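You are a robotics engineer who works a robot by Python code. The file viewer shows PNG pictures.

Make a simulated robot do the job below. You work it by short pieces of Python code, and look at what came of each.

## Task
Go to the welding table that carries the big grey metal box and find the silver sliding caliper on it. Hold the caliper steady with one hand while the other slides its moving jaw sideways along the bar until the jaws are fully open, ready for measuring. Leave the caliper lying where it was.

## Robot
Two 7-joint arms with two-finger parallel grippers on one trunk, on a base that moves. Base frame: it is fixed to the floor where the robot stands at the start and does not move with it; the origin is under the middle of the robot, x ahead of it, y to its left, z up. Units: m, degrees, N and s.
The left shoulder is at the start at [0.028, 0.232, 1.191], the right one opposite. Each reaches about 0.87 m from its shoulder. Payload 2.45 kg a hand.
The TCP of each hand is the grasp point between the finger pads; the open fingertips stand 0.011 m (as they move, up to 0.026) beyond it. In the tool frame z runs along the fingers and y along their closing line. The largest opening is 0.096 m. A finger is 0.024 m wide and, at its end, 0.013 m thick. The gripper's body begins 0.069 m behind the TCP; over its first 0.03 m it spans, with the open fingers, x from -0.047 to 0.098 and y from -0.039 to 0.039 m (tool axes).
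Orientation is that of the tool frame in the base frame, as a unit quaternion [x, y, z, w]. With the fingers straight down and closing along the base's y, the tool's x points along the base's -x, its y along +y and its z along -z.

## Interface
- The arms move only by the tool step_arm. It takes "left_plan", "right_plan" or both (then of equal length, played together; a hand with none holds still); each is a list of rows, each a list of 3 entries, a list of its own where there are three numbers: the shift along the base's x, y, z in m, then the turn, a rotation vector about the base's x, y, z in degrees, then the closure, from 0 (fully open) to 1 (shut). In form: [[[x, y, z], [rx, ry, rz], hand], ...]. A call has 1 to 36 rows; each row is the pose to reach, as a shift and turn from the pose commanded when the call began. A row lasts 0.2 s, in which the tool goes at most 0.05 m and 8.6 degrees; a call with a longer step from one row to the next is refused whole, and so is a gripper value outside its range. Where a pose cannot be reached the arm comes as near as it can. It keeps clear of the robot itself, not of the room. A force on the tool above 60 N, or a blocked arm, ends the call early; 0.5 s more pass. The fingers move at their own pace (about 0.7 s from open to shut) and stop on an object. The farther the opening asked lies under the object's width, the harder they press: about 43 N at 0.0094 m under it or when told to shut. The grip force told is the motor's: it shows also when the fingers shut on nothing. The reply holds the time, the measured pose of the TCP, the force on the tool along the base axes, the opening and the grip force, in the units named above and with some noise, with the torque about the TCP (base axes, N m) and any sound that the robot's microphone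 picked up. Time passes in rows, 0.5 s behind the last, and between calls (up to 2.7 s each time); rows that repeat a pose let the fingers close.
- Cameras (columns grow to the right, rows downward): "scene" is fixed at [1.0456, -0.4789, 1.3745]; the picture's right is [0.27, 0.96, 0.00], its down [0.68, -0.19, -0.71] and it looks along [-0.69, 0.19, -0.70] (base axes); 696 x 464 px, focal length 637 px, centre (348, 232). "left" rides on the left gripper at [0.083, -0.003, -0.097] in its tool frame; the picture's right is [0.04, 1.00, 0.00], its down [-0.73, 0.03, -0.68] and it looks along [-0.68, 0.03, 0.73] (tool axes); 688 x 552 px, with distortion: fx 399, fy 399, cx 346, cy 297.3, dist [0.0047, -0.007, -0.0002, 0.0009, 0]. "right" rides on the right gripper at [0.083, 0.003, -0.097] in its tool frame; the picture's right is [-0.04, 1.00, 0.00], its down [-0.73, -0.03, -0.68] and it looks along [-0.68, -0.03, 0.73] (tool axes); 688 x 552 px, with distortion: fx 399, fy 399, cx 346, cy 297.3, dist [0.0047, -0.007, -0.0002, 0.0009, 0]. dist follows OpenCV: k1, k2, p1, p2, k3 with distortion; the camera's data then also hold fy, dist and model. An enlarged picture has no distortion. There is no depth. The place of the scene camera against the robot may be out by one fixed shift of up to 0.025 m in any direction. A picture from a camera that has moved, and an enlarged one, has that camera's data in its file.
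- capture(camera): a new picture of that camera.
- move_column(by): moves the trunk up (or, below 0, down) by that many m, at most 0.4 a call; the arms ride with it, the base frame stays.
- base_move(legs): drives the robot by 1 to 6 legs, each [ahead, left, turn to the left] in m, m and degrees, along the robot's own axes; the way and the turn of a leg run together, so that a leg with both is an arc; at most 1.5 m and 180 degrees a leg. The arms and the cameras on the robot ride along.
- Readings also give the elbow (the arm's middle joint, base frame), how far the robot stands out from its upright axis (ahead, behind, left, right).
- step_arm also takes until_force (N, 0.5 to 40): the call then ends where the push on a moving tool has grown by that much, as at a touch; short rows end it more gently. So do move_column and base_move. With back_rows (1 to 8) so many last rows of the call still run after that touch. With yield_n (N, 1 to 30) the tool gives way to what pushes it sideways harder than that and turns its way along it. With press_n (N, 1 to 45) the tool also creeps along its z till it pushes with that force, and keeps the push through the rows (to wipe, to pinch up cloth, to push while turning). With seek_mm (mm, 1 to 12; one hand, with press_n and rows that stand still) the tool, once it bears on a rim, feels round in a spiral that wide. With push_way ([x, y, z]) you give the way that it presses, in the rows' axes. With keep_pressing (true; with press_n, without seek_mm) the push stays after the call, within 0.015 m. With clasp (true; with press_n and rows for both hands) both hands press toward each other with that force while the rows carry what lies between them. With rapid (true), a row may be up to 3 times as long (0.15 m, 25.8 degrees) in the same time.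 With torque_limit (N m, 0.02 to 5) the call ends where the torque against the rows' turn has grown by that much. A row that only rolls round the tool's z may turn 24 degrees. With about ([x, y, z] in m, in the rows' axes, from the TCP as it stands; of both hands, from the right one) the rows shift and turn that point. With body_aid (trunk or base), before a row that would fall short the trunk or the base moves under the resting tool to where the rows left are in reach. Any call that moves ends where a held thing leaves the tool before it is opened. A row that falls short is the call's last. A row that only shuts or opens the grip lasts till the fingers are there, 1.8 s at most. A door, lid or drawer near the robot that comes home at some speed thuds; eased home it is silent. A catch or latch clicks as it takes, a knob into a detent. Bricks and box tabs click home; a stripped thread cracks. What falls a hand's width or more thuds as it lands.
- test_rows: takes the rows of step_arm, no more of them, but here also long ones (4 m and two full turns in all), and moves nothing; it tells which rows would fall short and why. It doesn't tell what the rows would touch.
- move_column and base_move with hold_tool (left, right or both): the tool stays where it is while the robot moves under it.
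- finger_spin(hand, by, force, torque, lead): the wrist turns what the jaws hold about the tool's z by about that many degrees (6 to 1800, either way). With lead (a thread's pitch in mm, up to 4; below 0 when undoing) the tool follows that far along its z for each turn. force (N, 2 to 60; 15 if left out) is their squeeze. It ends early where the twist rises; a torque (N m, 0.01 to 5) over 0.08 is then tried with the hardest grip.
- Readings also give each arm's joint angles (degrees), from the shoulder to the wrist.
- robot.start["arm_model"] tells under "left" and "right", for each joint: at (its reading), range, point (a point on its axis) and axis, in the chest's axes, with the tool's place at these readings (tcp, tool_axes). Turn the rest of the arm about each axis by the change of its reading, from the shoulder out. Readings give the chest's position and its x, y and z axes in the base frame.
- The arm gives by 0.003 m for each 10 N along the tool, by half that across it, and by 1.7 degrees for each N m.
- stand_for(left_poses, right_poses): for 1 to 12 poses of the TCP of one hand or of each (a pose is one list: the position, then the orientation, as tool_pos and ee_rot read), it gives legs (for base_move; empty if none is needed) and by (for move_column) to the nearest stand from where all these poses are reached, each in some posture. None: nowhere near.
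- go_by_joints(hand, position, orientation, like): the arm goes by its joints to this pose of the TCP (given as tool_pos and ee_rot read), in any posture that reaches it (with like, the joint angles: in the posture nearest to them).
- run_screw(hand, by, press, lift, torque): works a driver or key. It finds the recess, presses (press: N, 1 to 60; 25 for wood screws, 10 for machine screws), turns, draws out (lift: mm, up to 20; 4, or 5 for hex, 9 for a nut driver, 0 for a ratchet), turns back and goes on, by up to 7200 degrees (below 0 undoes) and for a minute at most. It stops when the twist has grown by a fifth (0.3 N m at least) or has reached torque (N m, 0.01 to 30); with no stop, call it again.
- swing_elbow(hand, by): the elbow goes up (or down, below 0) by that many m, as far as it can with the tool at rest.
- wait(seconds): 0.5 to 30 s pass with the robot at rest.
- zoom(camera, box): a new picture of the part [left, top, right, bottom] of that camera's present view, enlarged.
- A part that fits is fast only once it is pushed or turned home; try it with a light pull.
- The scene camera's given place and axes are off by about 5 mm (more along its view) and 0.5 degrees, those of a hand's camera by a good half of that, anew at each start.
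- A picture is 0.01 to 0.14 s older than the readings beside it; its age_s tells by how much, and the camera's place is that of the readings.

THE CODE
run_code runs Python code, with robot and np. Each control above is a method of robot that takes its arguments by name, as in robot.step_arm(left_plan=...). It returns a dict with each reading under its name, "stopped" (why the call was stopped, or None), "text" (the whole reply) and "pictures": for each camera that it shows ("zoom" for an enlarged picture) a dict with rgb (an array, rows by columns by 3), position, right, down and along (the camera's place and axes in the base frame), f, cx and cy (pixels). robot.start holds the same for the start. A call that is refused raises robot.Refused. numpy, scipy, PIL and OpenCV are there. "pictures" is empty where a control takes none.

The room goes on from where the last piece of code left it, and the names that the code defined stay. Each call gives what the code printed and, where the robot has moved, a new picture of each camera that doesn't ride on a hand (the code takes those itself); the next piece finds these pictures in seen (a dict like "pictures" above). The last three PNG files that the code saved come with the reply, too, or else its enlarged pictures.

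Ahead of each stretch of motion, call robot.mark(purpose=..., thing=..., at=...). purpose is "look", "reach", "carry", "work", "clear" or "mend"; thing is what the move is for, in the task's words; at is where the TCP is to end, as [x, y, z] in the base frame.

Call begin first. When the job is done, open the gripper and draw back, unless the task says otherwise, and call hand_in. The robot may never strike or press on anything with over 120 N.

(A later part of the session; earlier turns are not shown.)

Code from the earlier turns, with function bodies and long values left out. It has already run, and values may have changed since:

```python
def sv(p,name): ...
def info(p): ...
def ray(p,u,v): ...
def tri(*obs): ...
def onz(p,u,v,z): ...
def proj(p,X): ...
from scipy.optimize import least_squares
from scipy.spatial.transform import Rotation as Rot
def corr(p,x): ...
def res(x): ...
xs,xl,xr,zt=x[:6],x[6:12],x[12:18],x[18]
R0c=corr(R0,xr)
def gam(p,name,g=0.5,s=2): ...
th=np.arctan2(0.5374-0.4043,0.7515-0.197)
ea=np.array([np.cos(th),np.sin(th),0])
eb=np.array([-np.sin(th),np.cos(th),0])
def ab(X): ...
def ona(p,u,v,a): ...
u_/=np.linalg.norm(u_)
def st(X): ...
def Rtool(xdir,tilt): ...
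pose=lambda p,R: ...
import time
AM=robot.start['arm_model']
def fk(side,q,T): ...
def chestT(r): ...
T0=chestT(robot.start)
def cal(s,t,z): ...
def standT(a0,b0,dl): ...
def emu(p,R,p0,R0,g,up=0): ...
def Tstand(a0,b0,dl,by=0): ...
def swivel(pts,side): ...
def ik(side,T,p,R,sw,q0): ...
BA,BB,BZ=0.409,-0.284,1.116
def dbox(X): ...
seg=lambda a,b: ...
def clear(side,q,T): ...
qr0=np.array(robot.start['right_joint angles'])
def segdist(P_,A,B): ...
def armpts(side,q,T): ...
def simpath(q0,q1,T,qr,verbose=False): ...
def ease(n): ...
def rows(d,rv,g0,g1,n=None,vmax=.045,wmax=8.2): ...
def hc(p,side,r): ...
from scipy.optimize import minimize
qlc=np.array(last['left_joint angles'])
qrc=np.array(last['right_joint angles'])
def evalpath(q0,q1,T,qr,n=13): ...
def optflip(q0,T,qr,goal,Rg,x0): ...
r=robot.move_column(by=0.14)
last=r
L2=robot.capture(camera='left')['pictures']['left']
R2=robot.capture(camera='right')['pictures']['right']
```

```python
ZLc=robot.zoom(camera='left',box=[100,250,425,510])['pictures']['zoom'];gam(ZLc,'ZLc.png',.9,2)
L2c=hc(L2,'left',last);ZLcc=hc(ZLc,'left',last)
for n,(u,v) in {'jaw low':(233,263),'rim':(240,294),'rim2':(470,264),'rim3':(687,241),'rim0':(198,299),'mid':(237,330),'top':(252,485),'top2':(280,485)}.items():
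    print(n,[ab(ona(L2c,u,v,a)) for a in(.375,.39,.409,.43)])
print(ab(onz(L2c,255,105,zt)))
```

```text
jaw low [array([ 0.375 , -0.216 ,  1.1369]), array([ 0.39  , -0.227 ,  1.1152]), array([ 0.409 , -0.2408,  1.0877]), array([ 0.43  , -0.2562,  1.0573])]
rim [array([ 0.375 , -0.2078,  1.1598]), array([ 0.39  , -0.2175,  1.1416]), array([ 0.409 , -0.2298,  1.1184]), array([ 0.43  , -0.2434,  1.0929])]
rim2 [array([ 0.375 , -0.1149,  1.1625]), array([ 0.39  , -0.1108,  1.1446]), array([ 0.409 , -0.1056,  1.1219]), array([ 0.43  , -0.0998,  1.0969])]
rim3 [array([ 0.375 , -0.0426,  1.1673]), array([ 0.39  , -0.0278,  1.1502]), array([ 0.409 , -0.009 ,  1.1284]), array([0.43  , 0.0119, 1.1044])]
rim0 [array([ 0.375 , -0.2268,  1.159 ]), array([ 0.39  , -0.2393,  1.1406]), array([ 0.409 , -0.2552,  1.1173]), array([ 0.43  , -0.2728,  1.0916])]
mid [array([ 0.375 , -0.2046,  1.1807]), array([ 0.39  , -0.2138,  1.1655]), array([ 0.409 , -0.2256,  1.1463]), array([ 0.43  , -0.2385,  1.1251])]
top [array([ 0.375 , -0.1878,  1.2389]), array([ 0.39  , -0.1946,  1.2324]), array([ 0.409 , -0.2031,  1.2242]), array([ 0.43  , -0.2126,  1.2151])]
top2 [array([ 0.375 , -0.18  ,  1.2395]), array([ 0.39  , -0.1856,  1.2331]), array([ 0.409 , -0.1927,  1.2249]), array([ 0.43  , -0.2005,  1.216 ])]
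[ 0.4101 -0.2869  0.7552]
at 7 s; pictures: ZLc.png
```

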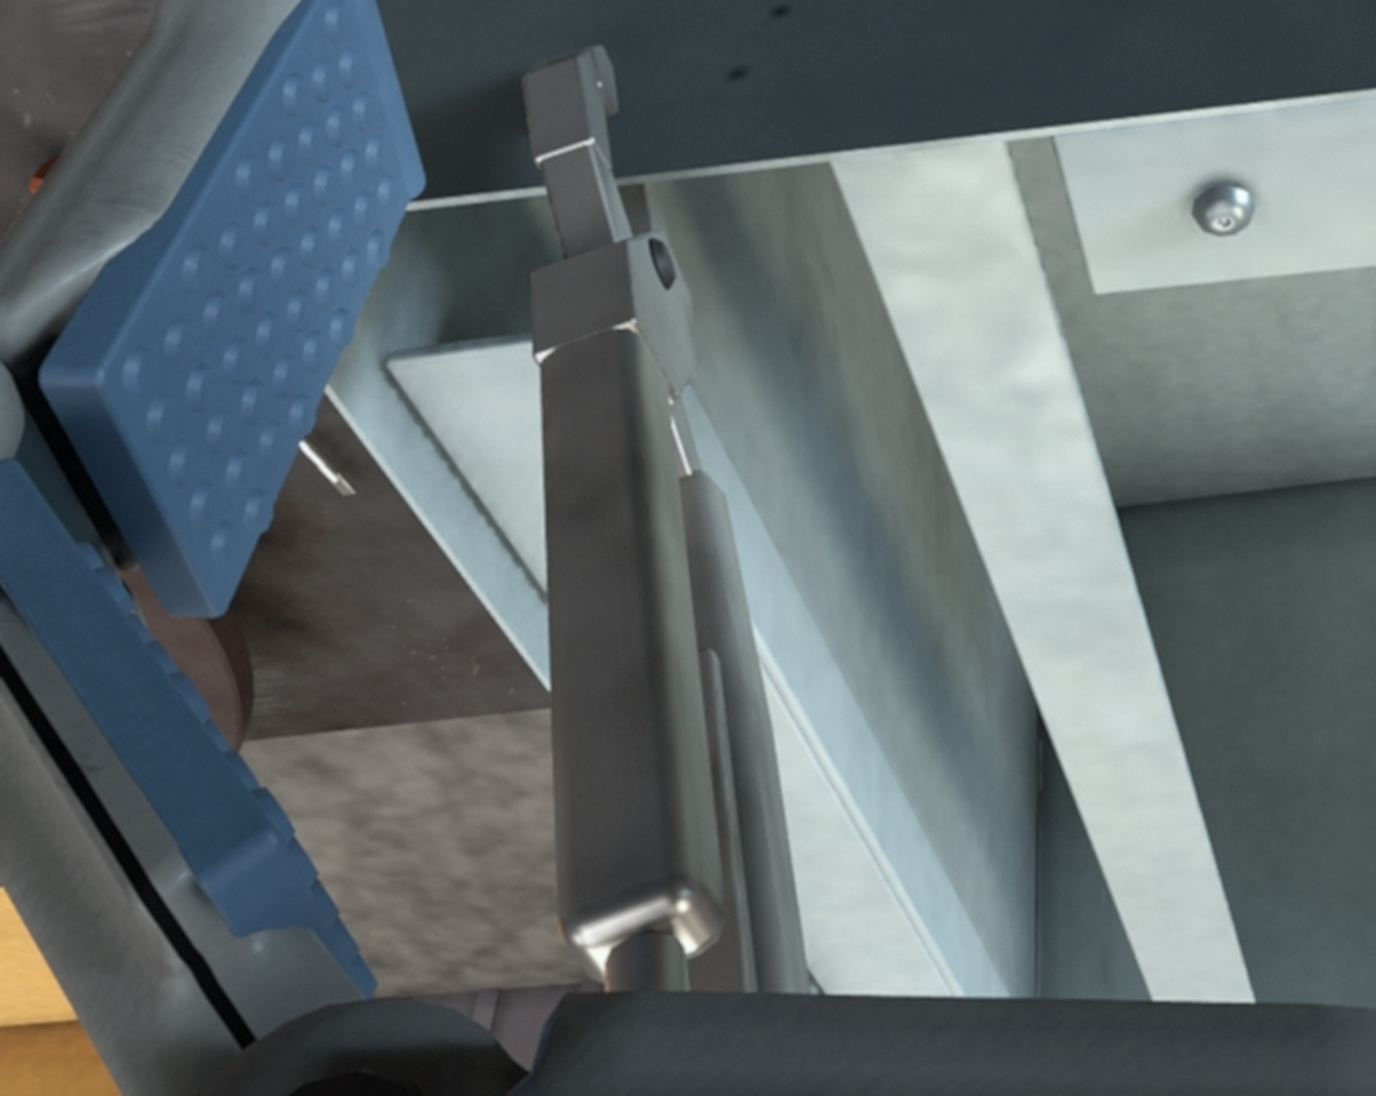

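```python
def comp(A,B):return A[0]@B[0],A[0]@B[1]+A[1]
def Kof(x):return Rot.from_rotvec(x[:3]).as_matrix(),x[3:]
def resK(x):
    o=[]
    for r in (robot.start,last):
        T=comp(chestT(r),Kof(x))
        for s in('left','right'):
            pts,tcp,Rt,_=fk(s,r[s+'_joint angles'],T)
            o+=list((tcp-r[s+'_tool_pos'])*1000)+list((Rot.from_quat(r[s+'_ee_rot'])*Rot.from_matrix(Rt).inv()).as_rotvec(degrees=True)*10)
    return np.array(o)
sk=least_squares(resK,np.zeros(6));K=Kof(sk.x);print(np.degrees(sk.x[:3]),sk.x[3:],sk.fun.round(1))
Tof=lambda r:comp(chestT(r),K)
def Tup(a0,b0,dl):
    Rb,pb=standT(a0,b0,dl);return comp((Rb.as_matrix(),pb+[0,0,1.330]),K)
def dbox(X):
    X=np.atleast_2d(X);A=X@ea;B=X@eb;Z=X[:,2]
    f=lambda d:np.where((d<0).all(1),d.max(1),np.linalg.norm(np.maximum(d,0),axis=1))
    return np.minimum(f(np.c_[BA-A,BB-B,Z-1.12]),f(np.c_[np.maximum(.382-A,A-.45),np.maximum(-.243+.2*np.clip(Z-1.12,0,.12)-B,B+.165),np.maximum(1.09-Z,Z-1.30)]))
Tn=Tof(last);Tf=Tup(.055,-.55,6)
qlc=np.array(last['left_joint angles']);qrc=np.array(last['right_joint angles'])
sw0=swivel(fk('left',qlc,Tn)[0],'left');print(sw0)
def plan(x,n=13):
    qm=x[:7]*50;q1=x[7:]*50
    e1=evalpath(qlc,qm,Tn,qrc,7);e2=evalpath(qm,q1,Tf,qrc,n)
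    dr=min(evalpath(qm,qm+1e-3,T,qrc,2)['cl'] for T in TD)
    return qm,q1,e1,e2,dr
TD=[Tn]+[Tup(*v) for v in[(.02,-.06,-7),(.04,-.12,0),(.043,-.2,1),(.047,-.3,2.5),(.05,-.4,4),(.053,-.48,5)]]
goal=cal(150,3,230);Rg=Rtool(u_,12)
def cost(x):
    qm,q1,e1,e,dr=plan(x);h=lambda v:max(v,0)**2
    ang=np.linalg.norm((Rg*Rot.from_matrix(e['Rt']).inv()).as_rotvec())
    return e1['L']+e['L']+.002*np.linalg.norm(qm-qlc)+20*np.sum((e['tcp']-goal)**2)+1.*ang**2+1000*(h(e['dev']-.175)+h(e['sink']-.02)+h(.06-e['cl'])+h(.19-e['dr'])+h(.19-e1['dr'])+h(.05-dr))+.01*h(25-qm[5])+.002*(e['sw']+88)**2+.002*(e1['sw']-sw0)**2
rg=np.array(AM['left']['range']);t0=time.time()
s=minimize(cost,np.r_[105,-5,-82,100,-88,30,-80,32,-12,-22,90,8,-100,-12]/50,method='L-BFGS-B',bounds=np.r_[rg+[5,-5],rg+[5,-5]]/50,options=dict(maxiter=60))
qm,q1,e1,e,dr=plan(s.x,41);print(s.fun,time.time()-t0,dr)
for q,ee in((qm,e1),(q1,e)):print(q.round(1),{k:np.round(v,3).tolist() for k,v in ee.items() if k!='Rt'},ab(ee['tcp']),ab(ee['w']),ab(ee['Rt'][:,2]))
```

```text
[-0.625   0.9933 -0.1066] [0.0212 0.0158 0.0026] [ 0.5 -0.3  2.2 -0.3 -0.4 -1.2 -0.1  0.2 -0.3 -0.2  0.7 -0.3 -0.  -0.  -1.5  0.7 -0.8  0.4 -0.3  0.1 -0.4  0.2  0.6  0.9]
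-5.47057654616302
1.1828102194154266 13.961522340774536 0.04898248812975255
[100.9  -6.5 -82.1  29.1 -42.   84.5 -82.6] {'dev': 0.026, 'sink': 0.0, 'cl': -0.066, 'dr': 0.289, 'L': 0.27, 'tcp': [0.59, -0.132, 1.331], 'sw': -4.832, 'w': [0.645, 0.022, 1.457]} [ 0.5433 -0.2661  1.3312] [ 0.6323 -0.1287  1.4572] [-0.4304 -0.665  -0.6102]
[  25.8  -10.2  -24.2   96.3    0.5 -108.   -12.1] {'dev': 0.143, 'sink': 0.0, 'cl': 0.059, 'dr': 0.271, 'L': 0.716, 'tcp': [0.643, -0.346, 0.993], 'sw': -87.945, 'w': [0.587, -0.345, 1.191]} [ 0.5446 -0.4863  0.9926] [ 0.4902 -0.472   1.1913] [ 0.2633 -0.0697 -0.9621]
at 7 s; pictures: none, as the robot has not moved
```

```python
c0=evalpath(qlc,qlc+1e-3,Tn,qrc,2)['cl'];print(c0)
def cost(x):
    qm,q1,e1,e,dr=plan(x);h=lambda v:max(v,0)**2
    ang=np.linalg.norm((Rg*Rot.from_matrix(e['Rt']).inv()).as_rotvec())
    return e1['L']+e['L']+.002*np.linalg.norm(qm-qlc)+20*np.sum((e['tcp']-goal)**2)+1.*ang**2+1000*(h(e['dev']-.18)+h(e['sink']-.02)+h(.055-e['cl'])+h(.18-e['dr'])+h(.18-e1['dr'])+h(.05-dr)+h(e1['tcp']@ea-.33)+h(e1['w']@ea-.36))+.01*h(25-qm[5])+.002*(e['sw']+88)**2+.002*(e1['sw']-sw0)**2
sols=[]
for x0_ in([105,5,-82,115,-88,30,-80],[115,5,-82,112,-70,80,-80],[110,20,-82,125,-88,60,-80]):
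    s=minimize(cost,np.r_[x0_,28,-12,-22,90,8,-105,-12]/50,method='L-BFGS-B',bounds=np.r_[rg+[5,-5],rg+[5,-5]]/50,options=dict(maxiter=70))
    qm,q1,e1,e,dr=plan(s.x,41);print(s.fun,dr);sols.append((qm,q1))
    for q,ee in((qm,e1),(q1,e)):print('  ',q.round(1),{k:np.round(v,3).tolist() for k,v in ee.items() if k!='Rt'},ab(ee['tcp']),ab(ee['w']),ab(ee['Rt'][:,2]))
```

```text
-0.017439767184602984
1.5392796056692375 0.0525197221070708
   [106.9  -1.3 -70.1  85.1 -73.6  82.5 -81.5] {'dev': 0.01, 'sink': 0.0, 'cl': -0.021, 'dr': 0.229, 'L': 0.218, 'tcp': [0.382, -0.178, 1.371], 'sw': -4.709, 'w': [0.391, -0.081, 1.553]} [ 0.3304 -0.2622  1.3706] [ 0.3612 -0.1695  1.5527] [-0.1486 -0.4485 -0.8812]
   [  15.3  -10.3  -39.   110.1  -16.2 -102.4   -4. ] {'dev': 0.186, 'sink': 0.0, 'cl': 0.049, 'dr': 0.179, 'L': 0.925, 'tcp': [0.605, -0.405, 1.01], 'sw': -88.06, 'w': [0.503, -0.433, 1.187]} [ 0.4934 -0.5353  1.0097] [ 0.3879 -0.5386  1.1873] [ 0.5102  0.0155 -0.8598]
1.5358343646136674 0.05953904937910627
   [107.3  -2.1 -69.8  84.  -74.   82.  -81. ] {'dev': 0.011, 'sink': 0.0, 'cl': -0.021, 'dr': 0.224, 'L': 0.226, 'tcp': [0.384, -0.184, 1.376], 'sw': -4.805, 'w': [0.391, -0.084, 1.557]} [ 0.3308 -0.2689  1.3762] [ 0.3606 -0.1728  1.5567] [-0.1439 -0.4655 -0.8732]
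   [  14.6   -9.7  -37.6  111.4  -15.  -100.8   -5.2] {'dev': 0.186, 'sink': 0.0, 'cl': 0.049, 'dr': 0.178, 'L': 0.925, 'tcp': [0.607, -0.399, 1.011], 'sw': -88.461, 'w': [0.5, -0.423, 1.187]} [ 0.4966 -0.5297  1.0115] [ 0.3879 -0.5278  1.1871] [ 0.526  -0.0096 -0.8504]
1.5379490704736862 0.05932677377333005
   [107.   -1.7 -69.6  84.6 -74.4  81.7 -81.4] {'dev': 0.011, 'sink': 0.0, 'cl': -0.021, 'dr': 0.225, 'L': 0.226, 'tcp': [0.384, -0.184, 1.376], 'sw': -5.175, 'w': [0.39, -0.082, 1.556]} [ 0.3308 -0.2682  1.3765] [ 0.3605 -0.1705  1.5561] [-0.1437 -0.4727 -0.8693]
   [  15.   -10.   -38.6  111.   -17.1 -102.4   -3.9] {'dev': 0.186, 'sink': 0.0, 'cl': 0.049, 'dr': 0.178, 'L': 0.923, 'tcp': [0.604, -0.398, 1.012], 'sw': -88.106, 'w': [0.501, -0.429, 1.188]} [ 0.4945 -0.5277  1.0119] [ 0.3867 -0.534   1.188 ] [ 0.5218  0.0299 -0.8525]
at 7 s; pictures: none, as the robot has not moved
```

```python
qm=np.array([107,0.,-70,89,-76,70,-81.])
pts,pm,Rm_,_=fk('left',qm,Tn);print(ab(pm),ab(pts[5]),ab(pts[3]),swivel(pts,'left'))
print([round(evalpath(qm,qm+1e-3,T,qrc,2)['cl'],3) for T in TD])
e=evalpath(qm,sols[1][1],Tf,qrc,41);print({k:np.round(v,3).tolist() for k,v in e.items() if k!='Rt'})
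def bez(cp,f):
    cp=np.array(cp,float)
    while len(cp)>1:cp=cp[:-1]*(1-f)+cp[1:]*f
    return cp[0]
p0=np.array(last['left_tool_pos']);Rl=Rot.from_quat(last['left_ee_rot'])
rv=(Rot.from_matrix(Rm_)*Rl.inv()).as_rotvec(degrees=True)
ez=np.array([0,0,1.])
cp=[np.zeros(3),-.075*ea,-.06*ea+.17*ez,pm-p0]
lp=[[bez(cp,f).tolist(),(rv*f**2).tolist(),float(.52*min(1,1.5*f))] for f in ease(13)]
GB=np.array([[x,y,z] for x in(-.047,0,.04) for y in(-.039,0,.039) for z in(-.069,-.1,-.13)]+[[x,y,z] for x in(-.014,.014) for y in(-.066,.066) for z in(.02,-.03)])
for row in lp:
    R_=Rot.from_rotvec(row[1],degrees=True)*Rl;print(ab(p0+row[0]),round(dbox(R_.apply(GB)+p0+row[0]).min(),3))
print(robot.test_rows(left_plan=lp)['text'])
```

```text
[ 0.3155 -0.289   1.3933] [ 0.349  -0.1599  1.5511] [0.4136 0.1289 1.4339] -4.21231868016633
[np.float64(0.089), np.float64(0.104), np.float64(0.112), np.float64(0.149), np.float64(0.112), np.float64(0.088), np.float64(0.091)]
{'dev': 0.194, 'sink': 0.0, 'cl': 0.045, 'dr': 0.186, 'L': 0.907, 'tcp': [0.607, -0.399, 1.011], 'sw': -88.461, 'w': [0.5, -0.423, 1.187]}
[ 0.3492 -0.1562  1.1852] -0.004
[ 0.3375 -0.1563  1.1887] -0.001
[ 0.3233 -0.157   1.1997] 0.012
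[ 0.3128 -0.1588  1.2165] 0.022
[ 0.3056 -0.1625  1.2376] 0.029
[ 0.3013 -0.1686  1.2618] 0.044
[ 0.2995 -0.1777  1.2875] 0.059
[ 0.3    -0.1904  1.3136] 0.064
[ 0.3021 -0.2073  1.3385] 0.057
[ 0.3057 -0.2289  1.361 ] 0.056
[ 0.3103 -0.256   1.3798] 0.058
[ 0.3137 -0.2773  1.3895] 0.063
[ 0.3155 -0.289   1.3933] 0.07
every row is in reach
at 7 s; pictures: scene
```

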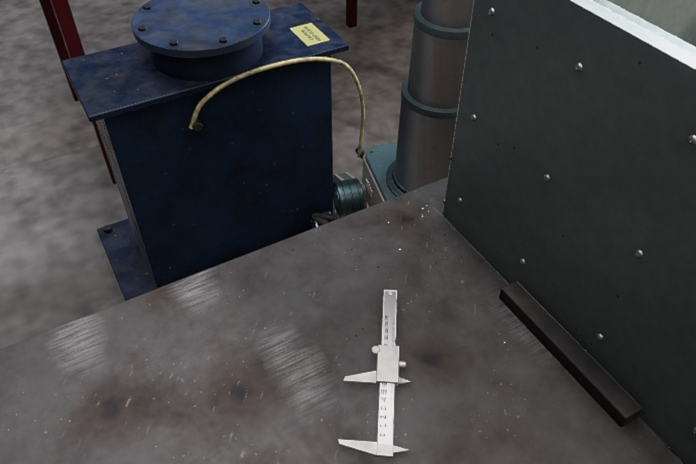

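```python
robot.mark(purpose='reach',thing='moving jaw of the caliper',at=pm.tolist())
r=robot.step_arm(left_plan=lp);print(r['text']);last=r
L3=robot.capture(camera='left')['pictures']['left'];gam(L3,'L3.png',.8,2)
Tn=Tof(last);qlc=np.array(last['left_joint angles']);qrc=np.array(last['right_joint angles'])
print(swivel(fk('left',qlc,Tn)[0],'left'),[round(evalpath(qlc,qlc+1e-3,T,qrc,2)['cl'],3) for T in TD])
```

```text
clock: 11.2
left_tool_pos: [0.3717, -0.2084, 1.392]
left_ee_rot: [-0.037, 0.938, -0.343, -0.02]
left_ft_force: [0.8, -0.1, 1.0]
left_ft_torque: [0.02, -0.01, 0.0]
left_opening: 0.0455
left_gripper_force: 0.0
left_joint angles: [98.5, -4.1, -60.1, 89.1, -86.0, 79.9, -79.0]
left_elbow: [0.3543, 0.1802, 1.3948]
right_tool_pos: [0.3873, -0.401, 1.1181]
right_ee_rot: [0.95, -0.311, -0.009, 0.004]
right_ft_force: [-0.7, 0.1, -0.2]
right_ft_torque: [-0.02, -0.05, 0.02]
right_opening: 0.0381
right_gripper_force: 0.1
right_joint angles: [36.5, 78.8, -32.0, 117.7, 84.8, -98.2, -110.1]
right_elbow: [0.0882, -0.5663, 1.2785]
left joints allow a turn about the tool's z of: [90.0, -330.0]
trunk travel left (down, up): [-0.498, 0.068]
robot x, y, heading: [0.0008, -0.0001, 0.1]
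stands out: [0.48, 0.306, 0.311, 0.624]
chest position: [0.0234, 0.016, 1.3325]
chest axes: [[0.9998, -0.0003, -0.0193], [0.0, 0.9999, -0.0124], [0.0193, 0.0124, 0.9997]]
-17.97547423654253 [np.float64(0.09), np.float64(0.104), np.float64(0.113), np.float64(0.114), np.float64(0.067), np.float64(0.046), np.float64(0.058)]
at 11 s; pictures: scene, L3.png
```

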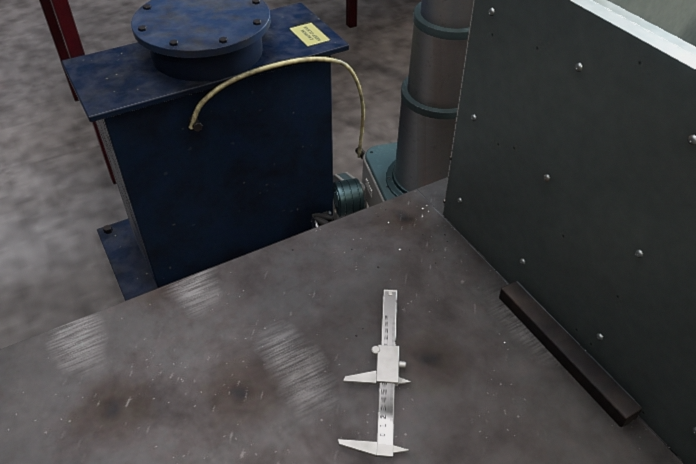

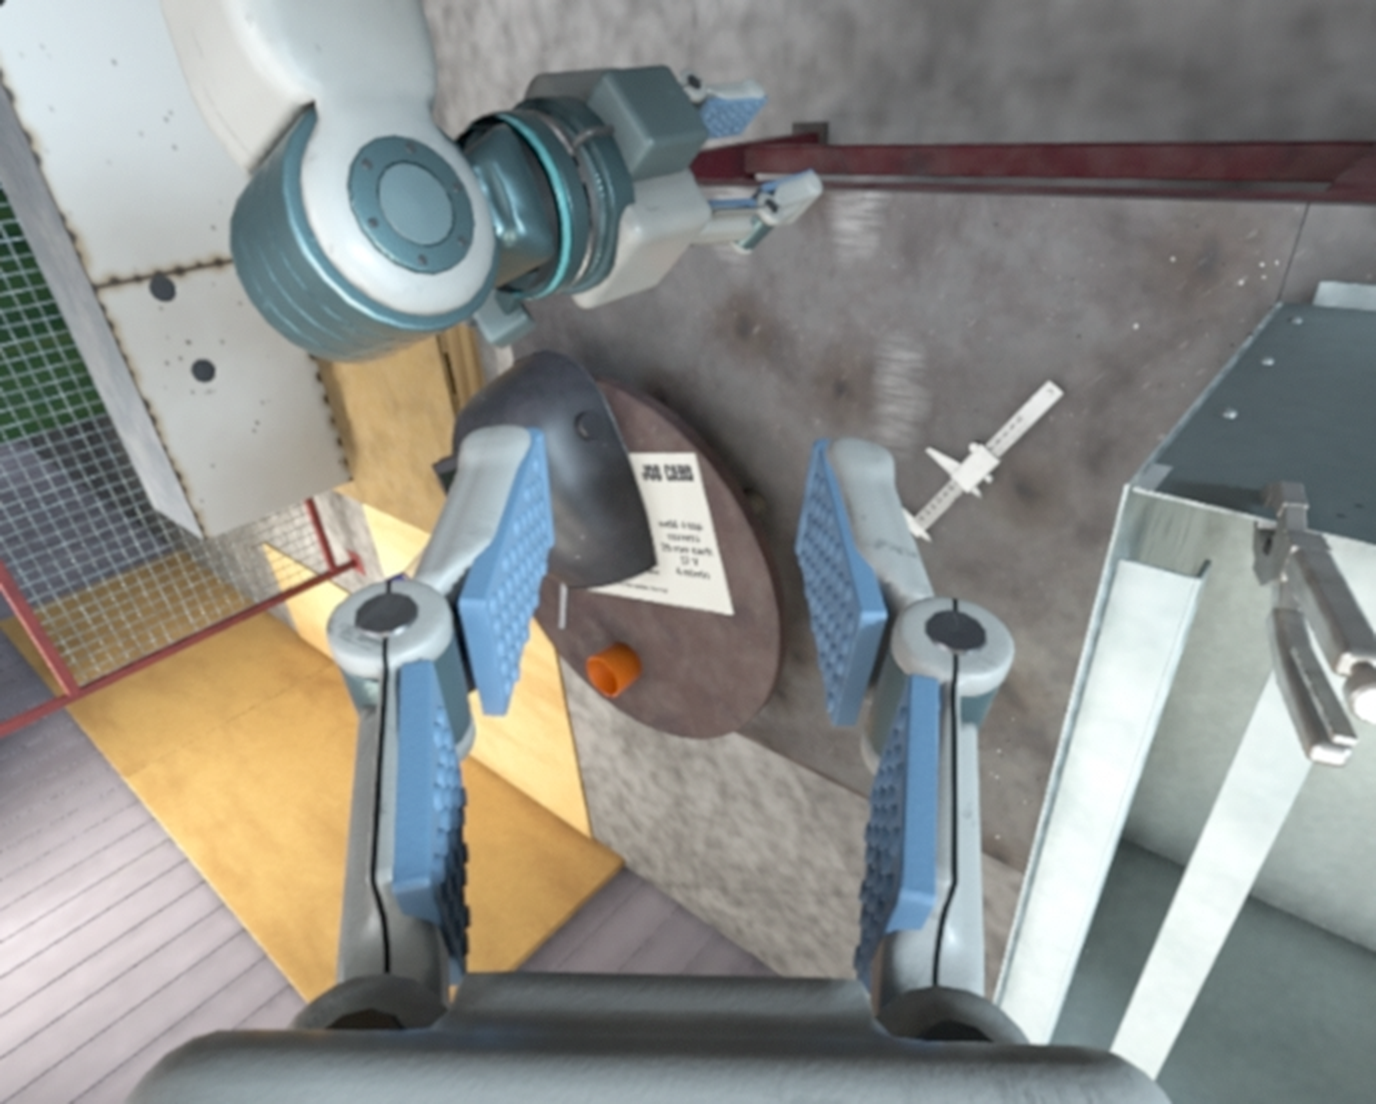

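```python
L3c=hc(L3,'left',last)
for n,o in {'handle end':((ZLcc,625/2,920/2),(L3c,1357/2,658/2)),'block':((ZLcc,585/2,340/2),(L3c,1305/2,550/2)),'jaw':((ZLcc,565/2,150/2),(L3c,1293/2,505/2))}.items():
    X,rr=tri(*o);print(n,ab(X),np.linalg.norm(rr[0]).round(4))
print('screw top',[ab(ona(L3c,1366/2,705/2,a)) for a in(.39,.4,.41)],'far handle',[ab(ona(L3c,1330/2,758/2,a)) for a in(.42,.43,.44)])
print('box top corner',ab(ona(L3c,1128/2,487/2,.409)))
for uv in[(352,480),(205,535),(150,490),(0,80),(175,20)]:
    o,d=ray(L3c,uv[0]/2,uv[1]/2);print(uv,[(ab(o+d*k).round(2).tolist(),proj(R0c,o+d*k).round().tolist()) for k in(.8,1.0,1.5,2.5)],ab(onz(L3c,uv[0]/2,uv[1]/2,0)))
print('table end',ab(onz(L3c,513/2,355/2,zt)),'helmet',[ab(onz(L3c,455/2,430/2,z)) for z in(.9,.95,1.)])
```

```text
handle end [ 0.3936 -0.1972  1.2265] 0.0016
block [ 0.3979 -0.2168  1.1596] 0.0013
jaw [ 0.396  -0.2253  1.1286] 0.0014
screw top [array([ 0.39  , -0.1927,  1.2552]), array([ 0.4   , -0.1909,  1.2398]), array([ 0.41  , -0.1891,  1.2245])] far handle [array([ 0.42  , -0.1926,  1.2406]), array([ 0.43  , -0.1911,  1.227 ]), array([ 0.44  , -0.1896,  1.2134])]
box top corner [ 0.409  -0.2823  1.1191]
(352, 480) [([0.54, -0.9, 1.17], [-70.0, 857.0]), ([0.62, -1.07, 1.1], [-77.0, 705.0]), ([0.8, -1.49, 0.91], [-83.0, 568.0]), ([1.17, -2.34, 0.53], [-87.0, 490.0])] [ 1.6896 -3.5487  0.    ]
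(205, 535) [([0.55, -0.94, 1.29], [-316.0, 1302.0]), ([0.63, -1.11, 1.25], [-269.0, 999.0]), ([0.82, -1.56, 1.14], [-232.0, 759.0]), ([1.21, -2.46, 0.91], [-213.0, 635.0])] [ 2.7688 -6.107   0.    ]
(150, 490) [([0.51, -0.96, 1.31], [-581.0, 1525.0]), ([0.58, -1.14, 1.27], [-453.0, 1103.0]), ([0.74, -1.6, 1.17], [-362.0, 802.0]), ([1.07, -2.53, 0.97], [-318.0, 656.0])] [ 2.6538 -6.9845  0.    ]
(0, 80) [([0.22, -0.99, 1.28], [23828.0, -11518.0]), ([0.22, -1.19, 1.23], [-4018.0, 1845.0]), ([0.2, -1.67, 1.11], [-1642.0, 705.0]), ([0.17, -2.64, 0.87], [-1141.0, 465.0])] [ 0.0672 -6.1664  0.    ]
(175, 20) [([0.19, -0.96, 1.17], [-2881.0, 1242.0]), ([0.18, -1.14, 1.09], [-1462.0, 591.0]), ([0.15, -1.6, 0.9], [-913.0, 339.0]), ([0.08, -2.52, 0.52], [-717.0, 249.0])] [-0.0073 -3.7883  0.    ]
table end [ 0.5819 -1.1887  0.7552] helmet [array([ 0.6412, -1.1538,  0.9   ]), array([ 0.607 , -1.0724,  0.95  ]), array([ 0.5727, -0.9909,  1.    ])]
at 11 s; pictures: none, as the robot has not moved
```

```python
ZLd=robot.zoom(camera='left',box=[30,120,280,320])['pictures']['zoom'];gam(ZLd,'ZLd.png',1.0,2)
ZLe=robot.zoom(camera='left',box=[425,180,550,280])['pictures']['zoom'];gam(ZLe,'ZLe.png',1.0,1)
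```

```text
at 11 s; pictures: ZLd.png, ZLe.png
```

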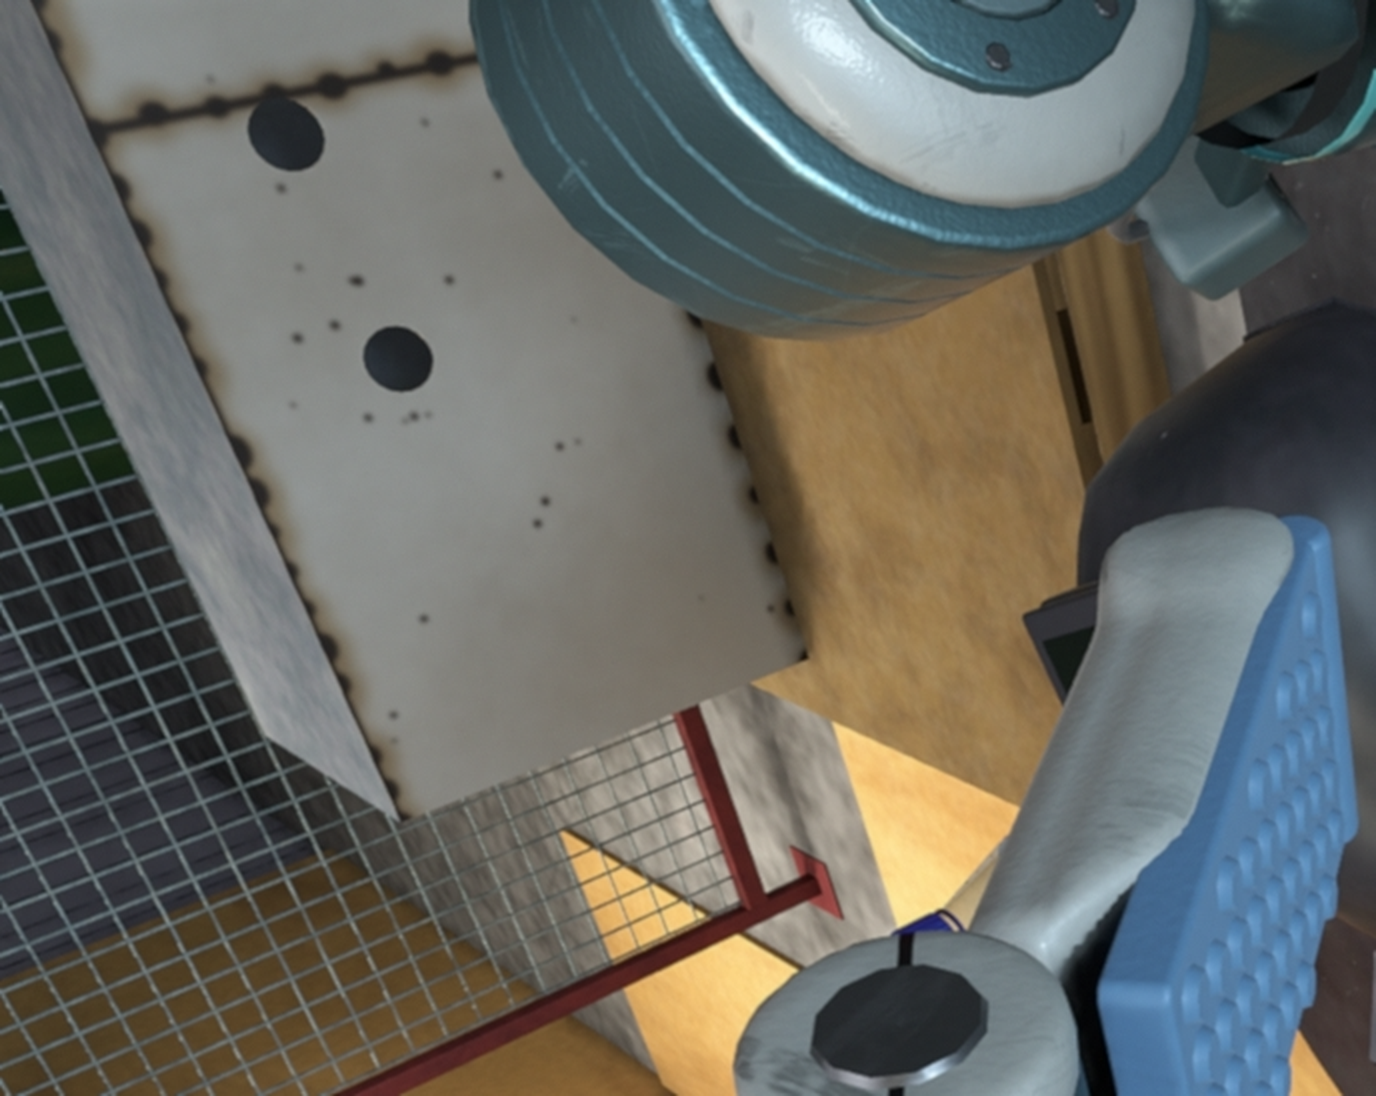

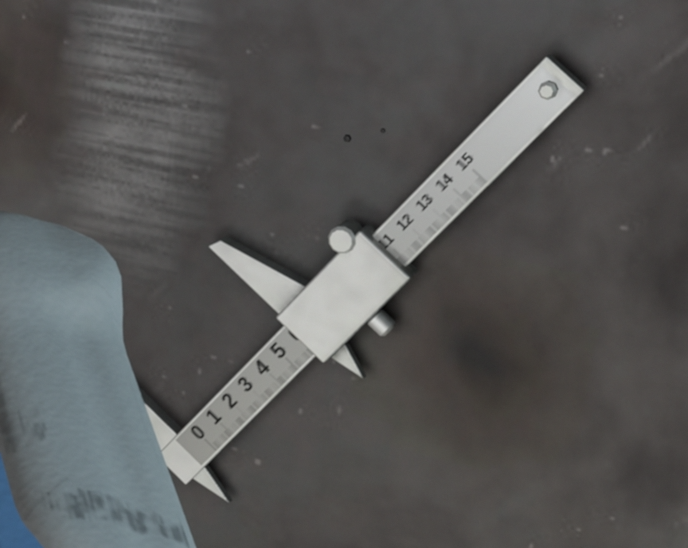

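```python
def leg(s0,s1):
    d=np.array(s1[:2])-s0[:2];t0_=np.radians(s0[2]);dt=np.radians(s1[2]-s0[2]);a=t0_+dt/2
    k=(dt/2)/np.sin(dt/2) if abs(dt)>1e-6 else 1
    return [float(k*(d[0]*np.cos(a)+d[1]*np.sin(a))),float(k*(-d[0]*np.sin(a)+d[1]*np.cos(a))),float(np.degrees(dt))]
def xyh(a0,b0,dl):
    p=a0*ea+b0*eb;return np.array([p[0],p[1],np.degrees(th)+dl])
s0=np.array(last['robot x, y, heading']);s1=xyh(.04,-.12,-1);s2=xyh(.055,-.55,6)
legs=[leg(s0,s1),leg(s1,s2)];print(legs,s2)
robot.mark(purpose='reach',thing='caliper on the welding table',at=fk('left',qlc,Tf)[1].tolist())
r=robot.base_move(legs=legs);print(r['text']);last=r
s=np.array(r['robot x, y, heading']);print(ab(np.r_[s[:2],0]),s[2]-np.degrees(th))
L4=robot.capture(camera='left')['pictures']['left'];gam(L4,'L4.png',.8,1)
R4=robot.capture(camera='right')['pictures']['right'];gam(R4,'R4.png',.8,1)
```

```text
[[0.05404344457149459, -0.11407678852755922, 12.397687287640146], [-0.003772959311740142, -0.430512723725898, 7.0]] [ 0.1819 -0.522  19.4977]
clock: 15.4
left_tool_pos: [0.603, -0.5978, 1.3915]
left_ee_rot: [-0.197, 0.919, -0.341, 0.039]
left_ft_force: [-0.9, -0.5, -0.6]
left_ft_torque: [0.01, 0.0, -0.01]
left_opening: 0.0455
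left_gripper_force: 0.1
left_joint angles: [96.8, -1.4, -59.3, 89.0, -85.1, 80.1, -81.8]
left_elbow: [0.4512, -0.2154, 1.389]
right_tool_pos: [0.6817, -0.7735, 1.1139]
right_ee_rot: [0.99, -0.144, -0.009, 0.002]
right_ft_force: [0.1, 0.1, 0.7]
right_ft_torque: [0.02, 0.02, 0.01]
right_opening: 0.0381
right_gripper_force: 0.1
right_joint angles: [40.3, 73.2, -33.5, 116.0, 82.3, -103.0, -108.5]
right_elbow: [0.4753, -1.0062, 1.2604]
trunk travel left (down, up): [-0.498, 0.068]
robot x, y, heading: [0.183, -0.5249, 19.8]
stands out: [0.479, 0.312, 0.293, 0.638]
chest position: [0.187, -0.5248, 1.3311]
chest axes: [[0.9415, 0.3368, -0.0055], [-0.3368, 0.9416, 0.0038], [0.0065, -0.0017, 1.0]]
[ 0.0554 -0.5531  0.    ] 6.302312712359857
at 15 s; pictures: scene, L4.png, R4.png
```

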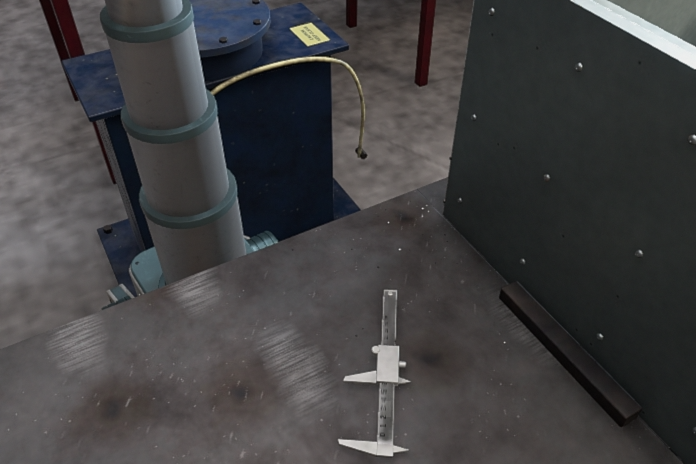

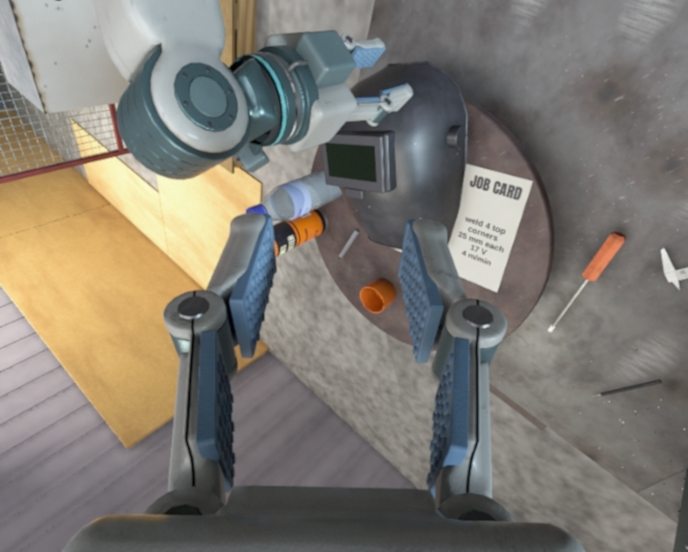

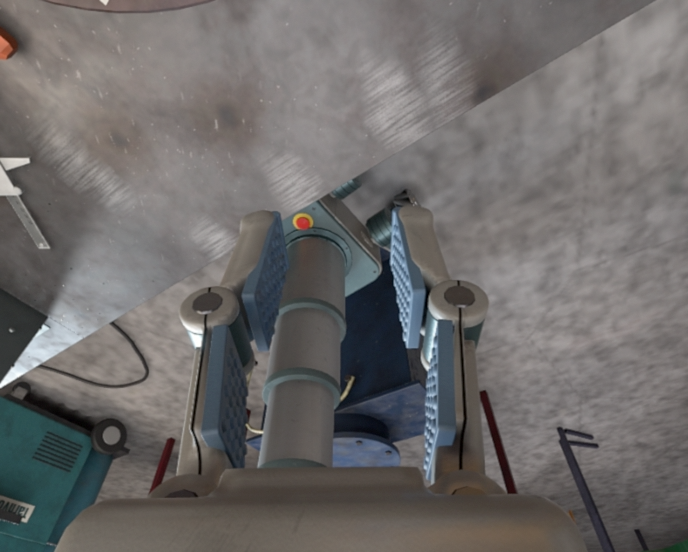

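```python
def dbox(X):
    X=np.atleast_2d(X);A=X@ea;B=X@eb;Z=X[:,2]
    f=lambda d:np.where((d<0).all(1),d.max(1),np.linalg.norm(np.maximum(d,0),axis=1))
    return np.minimum(f(np.c_[BA-A,BB-B,Z-1.12]),f(np.c_[np.maximum(.383-A,A-.445),np.maximum(-.24+.28*np.clip(Z-1.11,0,.12)-B,B+.175),np.maximum(1.09-Z,Z-1.265)]))
Tn=Tof(last);qlc=np.array(last['left_joint angles']);qrc=np.array(last['right_joint angles'])
for s_ in('left','right'):print(fk(s_,last[s_+'_joint angles'],Tn)[1]-last[s_+'_tool_pos'])
goal=cal(140,3,225);Rg=Rtool(u_,12)
def cost(x):
    q1=x*50;e=evalpath(qlc,q1,Tn,qrc,17);h=lambda v:max(v,0)**2
    ang=np.linalg.norm((Rg*Rot.from_matrix(e['Rt']).inv()).as_rotvec())
    return e['L']+np.linalg.norm(e['tcp']-goal)+.3*ang+1000*(h(e['dev']-.172)+h(e['sink']-.02)+h(.06-e['cl'])+h(.185-e['dr']))+.002*(e['sw']+88)**2
best=[]
for x0_ in([28,-12,-22,90,8,-105,-12],[15,-10,-38,110,-15,-100,-5],[20,-10,-25,100,0,-60,-10]):
    s=minimize(cost,np.array(x0_)/50,method='L-BFGS-B',bounds=(rg+[6,-6])/50,options=dict(maxiter=80))
    q1=s.x*50;ee=evalpath(qlc,q1,Tn,qrc,41);best.append((s.fun,q1))
    print(round(s.fun,3),q1.round(1),{k:np.round(v,3).tolist() for k,v in ee.items() if k!='Rt'},ab(ee['tcp']),ab(ee['w']),ab(ee['Rt'][:,2]))
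q1=min(best,key=lambda b:b[0])[1]
print(simpath(qlc,q1,Tn,qrc,True))
```

```text
[ 0.0003  0.0004 -0.0008]
[-0.0009  0.001   0.0005]
1.233 [ 23.3 -14.7 -33.3  28.   21.5  84.3 -43.3] {'dev': 0.073, 'sink': 0.0, 'cl': 0.058, 'dr': 0.196, 'L': 0.521, 'tcp': [0.68, -0.374, 0.98], 'sw': -88.057, 'w': [0.538, -0.407, 0.833]} [ 0.574  -0.5223  0.9796] [ 0.4281 -0.5214  0.8333] [ 0.7062 -0.0047  0.7079]
1.12 [  18.7  -15.3  -43.2  109.5  -10.2 -109.     2. ] {'dev': 0.173, 'sink': 0.0, 'cl': 0.059, 'dr': 0.182, 'L': 0.871, 'tcp': [0.597, -0.474, 1.039], 'sw': -87.842, 'w': [0.506, -0.475, 1.224]} [ 0.4704 -0.6     1.0389] [ 0.3808 -0.5803  1.2239] [ 0.4336 -0.0955 -0.896 ]
1.12 [  18.7  -15.3  -43.2  109.5  -10.2 -109.     2. ] {'dev': 0.173, 'sink': 0.0, 'cl': 0.059, 'dr': 0.182, 'L': 0.871, 'tcp': [0.597, -0.474, 1.039], 'sw': -87.842, 'w': [0.506, -0.475, 1.224]} [ 0.4704 -0.6     1.0389] [ 0.3808 -0.5803  1.2239] [ 0.4336 -0.0955 -0.896 ]
0.0 [ 0.4472 -0.7217  1.3907] [ 0.3954 -0.3183  1.3865] [0.1169 0.1232 0.442 ] 0.206
0.05 [ 0.4276 -0.7503  1.3977] [ 0.3982 -0.3218  1.3637] [0.1046 0.1099 0.4485] 0.187
0.1 [ 0.411  -0.7722  1.4122] [ 0.3995 -0.3255  1.3407] [0.0947 0.0992 0.4577] 0.182
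0.15 [ 0.3998 -0.7868  1.4323] [ 0.3992 -0.3294  1.3178] [0.0879 0.0919 0.4681] 0.188
0.2 [ 0.3957 -0.7941  1.4554] [ 0.3973 -0.3334  1.295 ] [0.0845 0.0885 0.4744] 0.2
0.25 [ 0.3998 -0.7944  1.4788] [ 0.3939 -0.3376  1.2725] [0.0851 0.0894 0.4814] 0.214
0.3 [ 0.4123 -0.7883  1.4995] [ 0.3889 -0.3419  1.2503] [0.0891 0.0935 0.488 ] 0.229
0.35 [ 0.4326 -0.7768  1.5146] [ 0.3825 -0.3464  1.2287] [0.0821 0.0861 0.4872] 0.242
0.4 [ 0.4592 -0.761   1.5216] [ 0.3746 -0.351   1.2075] [0.0695 0.0735 0.4675] 0.252
0.45 [ 0.4901 -0.7423  1.5188] [ 0.3653 -0.3558  1.1871] [0.0615 0.0655 0.4386] 0.26
0.5 [ 0.5228 -0.722   1.505 ] [ 0.3546 -0.3606  1.1674] [0.0593 0.0633 0.4095] 0.266
0.55 [ 0.5543 -0.7013  1.48  ] [ 0.3426 -0.3657  1.1485] [0.063  0.067  0.3814] 0.27
0.6 [ 0.5819 -0.6815  1.4443] [ 0.3295 -0.3708  1.1306] [0.0722 0.0762 0.3397] 0.275
0.65 [ 0.603  -0.6633  1.3992] [ 0.3151 -0.3761  1.1138] [0.0855 0.0895 0.3049] 0.282
0.7 [ 0.6154 -0.6475  1.3471] [ 0.2997 -0.3814  1.098 ] [0.1004 0.1044 0.2801] 0.29
0.75 [ 0.6174 -0.6343  1.2903] [ 0.2833 -0.3869  1.0835] [0.1164 0.1204 0.2546] 0.299
0.8 [ 0.6084 -0.6239  1.232 ] [ 0.266  -0.3924  1.0701] [0.1334 0.1371 0.2306] 0.304
0.85 [ 0.5881 -0.6158  1.175 ] [ 0.2479 -0.398   1.0581] [0.1514 0.1536 0.2171] 0.307
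0.9 [ 0.5573 -0.6096  1.1223] [ 0.2291 -0.4037  1.0474] [0.1701 0.1697 0.2122] 0.309
0.95 [ 0.5174 -0.6046  1.0763] [ 0.2096 -0.4095  1.0381] [0.1896 0.1852 0.2128] 0.309
1.0 [ 0.4704 -0.6     1.0389] [ 0.1897 -0.4152  1.0302] [0.2096 0.1998 0.2204] 0.318
dev 0.173 sink 0.000 clear [0.0593 0.0633 0.2122] right 0.182
at 15 s; pictures: none, as the robot has not moved
```

```python
pts,p1,R1_,_=fk('left',q1,Tn)
robot.mark(purpose='reach',thing='moving jaw of the caliper',at=p1.tolist())
try:
    r=robot.go_by_joints(hand='left',position=p1.tolist(),orientation=Rot.from_matrix(R1_).as_quat().tolist(),like=q1.tolist());print(r['text']);last=r
except robot.Refused as ex:print('refused',ex)
def status(r):
    T=Tof(r)
    for s_ in('left','right'):
        q=r[s_+'_joint angles'];pts=fk(s_,q,T)[0]
        print(s_,'st',st(np.array(r[s_+'_tool_pos'])).round(1),'sw',round(swivel(pts,s_)),'elbow',ab(pts[3]).round(3),'clear',np.array(list(clear(s_,q,T).values())).round(3))
status(last)
L5=robot.capture(camera='left')['pictures']['left'];gam(L5,'L5.png',.9,1)
```

```text
clock: 20.5
left_tool_pos: [0.5975, -0.4722, 1.0393]
left_ee_rot: [0.157, 0.961, 0.041, 0.225]
left_ft_force: [0.8, -0.2, 0.2]
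left_ft_torque: [-0.01, 0.02, 0.03]
left_opening: 0.0455
left_gripper_force: 0.1
left_joint angles: [19.3, -15.0, -43.5, 109.4, -9.7, -109.2, 2.6]
left_elbow: [0.2787, -0.3544, 1.0309]
right_tool_pos: [0.6802, -0.7735, 1.1133]
right_ee_rot: [0.99, -0.144, -0.009, 0.002]
right_ft_force: [-0.5, -0.2, -0.1]
right_ft_torque: [-0.03, 0.02, -0.04]
right_opening: 0.0381
right_gripper_force: 0.0
right_joint angles: [40.4, 73.0, -33.6, 115.8, 82.1, -103.2, -108.5]
right_elbow: [0.4801, -1.0059, 1.2594]
trunk travel left (down, up): [-0.498, 0.068]
robot x, y, heading: [0.1805, -0.5206, 19.7]
stands out: [0.479, 0.312, 0.296, 0.637]
chest position: [0.1865, -0.525, 1.3302]
chest axes: [[0.9415, 0.3369, -0.0049], [-0.3369, 0.9415, 0.0034], [0.0058, -0.0016, 1.0]]
left st [136.8 158.6 284.1] sw -87 elbow [ 0.192 -0.413  1.03 ] clear [0.206 0.197 0.22 ]
right st [-43.  414.1 358.1] sw -15 elbow [ 0.232 -1.093  1.255] clear [0.574 0.616 0.572]
at 21 s; pictures: scene, L5.png
```

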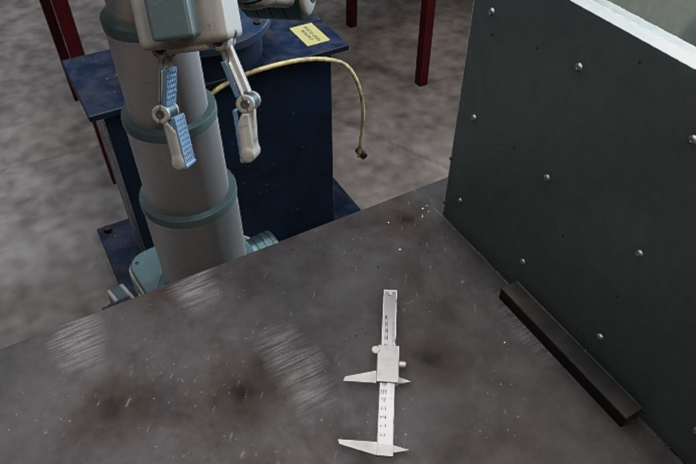

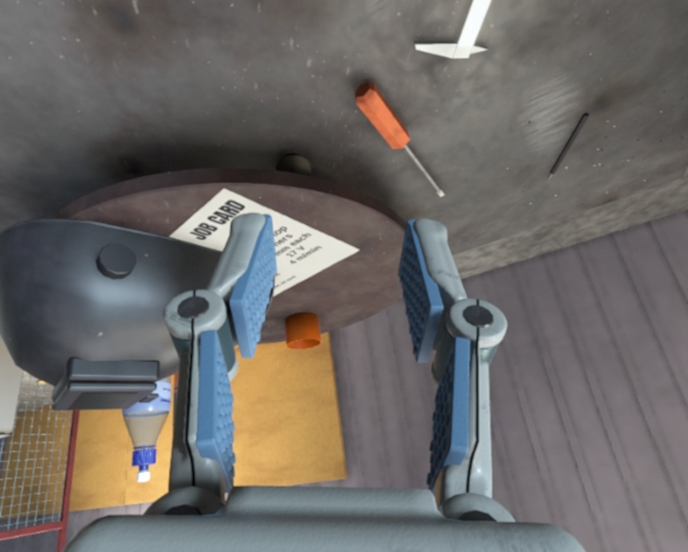

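```python
def delta(side,p,R,r=None):
    r=r or last
    return np.array(p)-r[side+'_tool_pos'],(R*Rot.from_quat(r[side+'_ee_rot']).inv()).as_rotvec(degrees=True)
RL=Rtool(u_,12);RR=Rtool(-u_,0)
gL=0.52;gR=0.69
tL=cal(142,3.5,30+45+140);tR=cal(31,0,27+35+140)
rp=rows(*delta('right',tR,RR),.6,gR);n=len(rp)
lp=rows(*delta('left',tL,RL),gL,gL,n=n)
tt=robot.test_rows(left_plan=lp,right_plan=rp)['text'];print(n,tt)
if 'every row' in tt:
    robot.mark(purpose='reach',thing='caliper',at=tR.tolist())
    r=robot.step_arm(left_plan=lp,right_plan=rp);print(r['text']);last=r;status(r)
    L6=robot.capture(camera='left')['pictures']['left'];gam(L6,'L6.png',.9,1)
    R6=robot.capture(camera='right')['pictures']['right'];gam(R6,'R6.png',.9,1);r6=last
```

```text
12 every row is in reach
clock: 24.2
left_tool_pos: [0.6455, -0.3259, 0.9686]
left_ee_rot: [0.174, 0.979, -0.019, 0.102]
left_ft_force: [0.8, 0.7, 0.3]
left_ft_torque: [-0.02, 0.01, -0.01]
left_opening: 0.0455
left_gripper_force: 0.1
left_joint angles: [28.0, -6.7, -23.0, 91.5, 8.8, -107.8, -12.2]
left_elbow: [0.3101, -0.2831, 1.043]
right_tool_pos: [0.7515, -0.3537, 0.9608]
right_ee_rot: [0.985, -0.171, 0.002, 0.002]
right_ft_force: [0.2, -0.5, 0.5]
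right_ft_torque: [-0.01, -0.03, 0.02]
right_opening: 0.0295
right_gripper_force: 0.1
right_joint angles: [63.8, 3.5, -65.2, 51.0, 55.1, -89.7, -98.8]
right_elbow: [0.5752, -0.6208, 1.1867]
left joints allow a turn about the tool's z of: [200.0, -50.0]
right joints allow a turn about the tool's z of: [300.0, -70.0]
trunk travel left (down, up): [-0.498, 0.068]
robot x, y, heading: [0.1804, -0.5207, 19.7]
stands out: [0.681, 0.312, 0.294, 0.308]
chest position: [0.1877, -0.5199, 1.3287]
chest axes: [[0.9415, 0.3369, -0.0065], [-0.3369, 0.9415, 0.0002], [0.0062, 0.002, 1.0]]
left st [141.2   4.7 213.4] sw -85 elbow [ 0.243 -0.347  1.042] clear [0.131 0.071 0.076]
right st [ 32.1  -5.  205.6] sw -32 elbow [ 0.417 -0.737  1.186] clear [0.412 0.198 0.176]
at 24 s; pictures: scene, L6.png, R6.png
```

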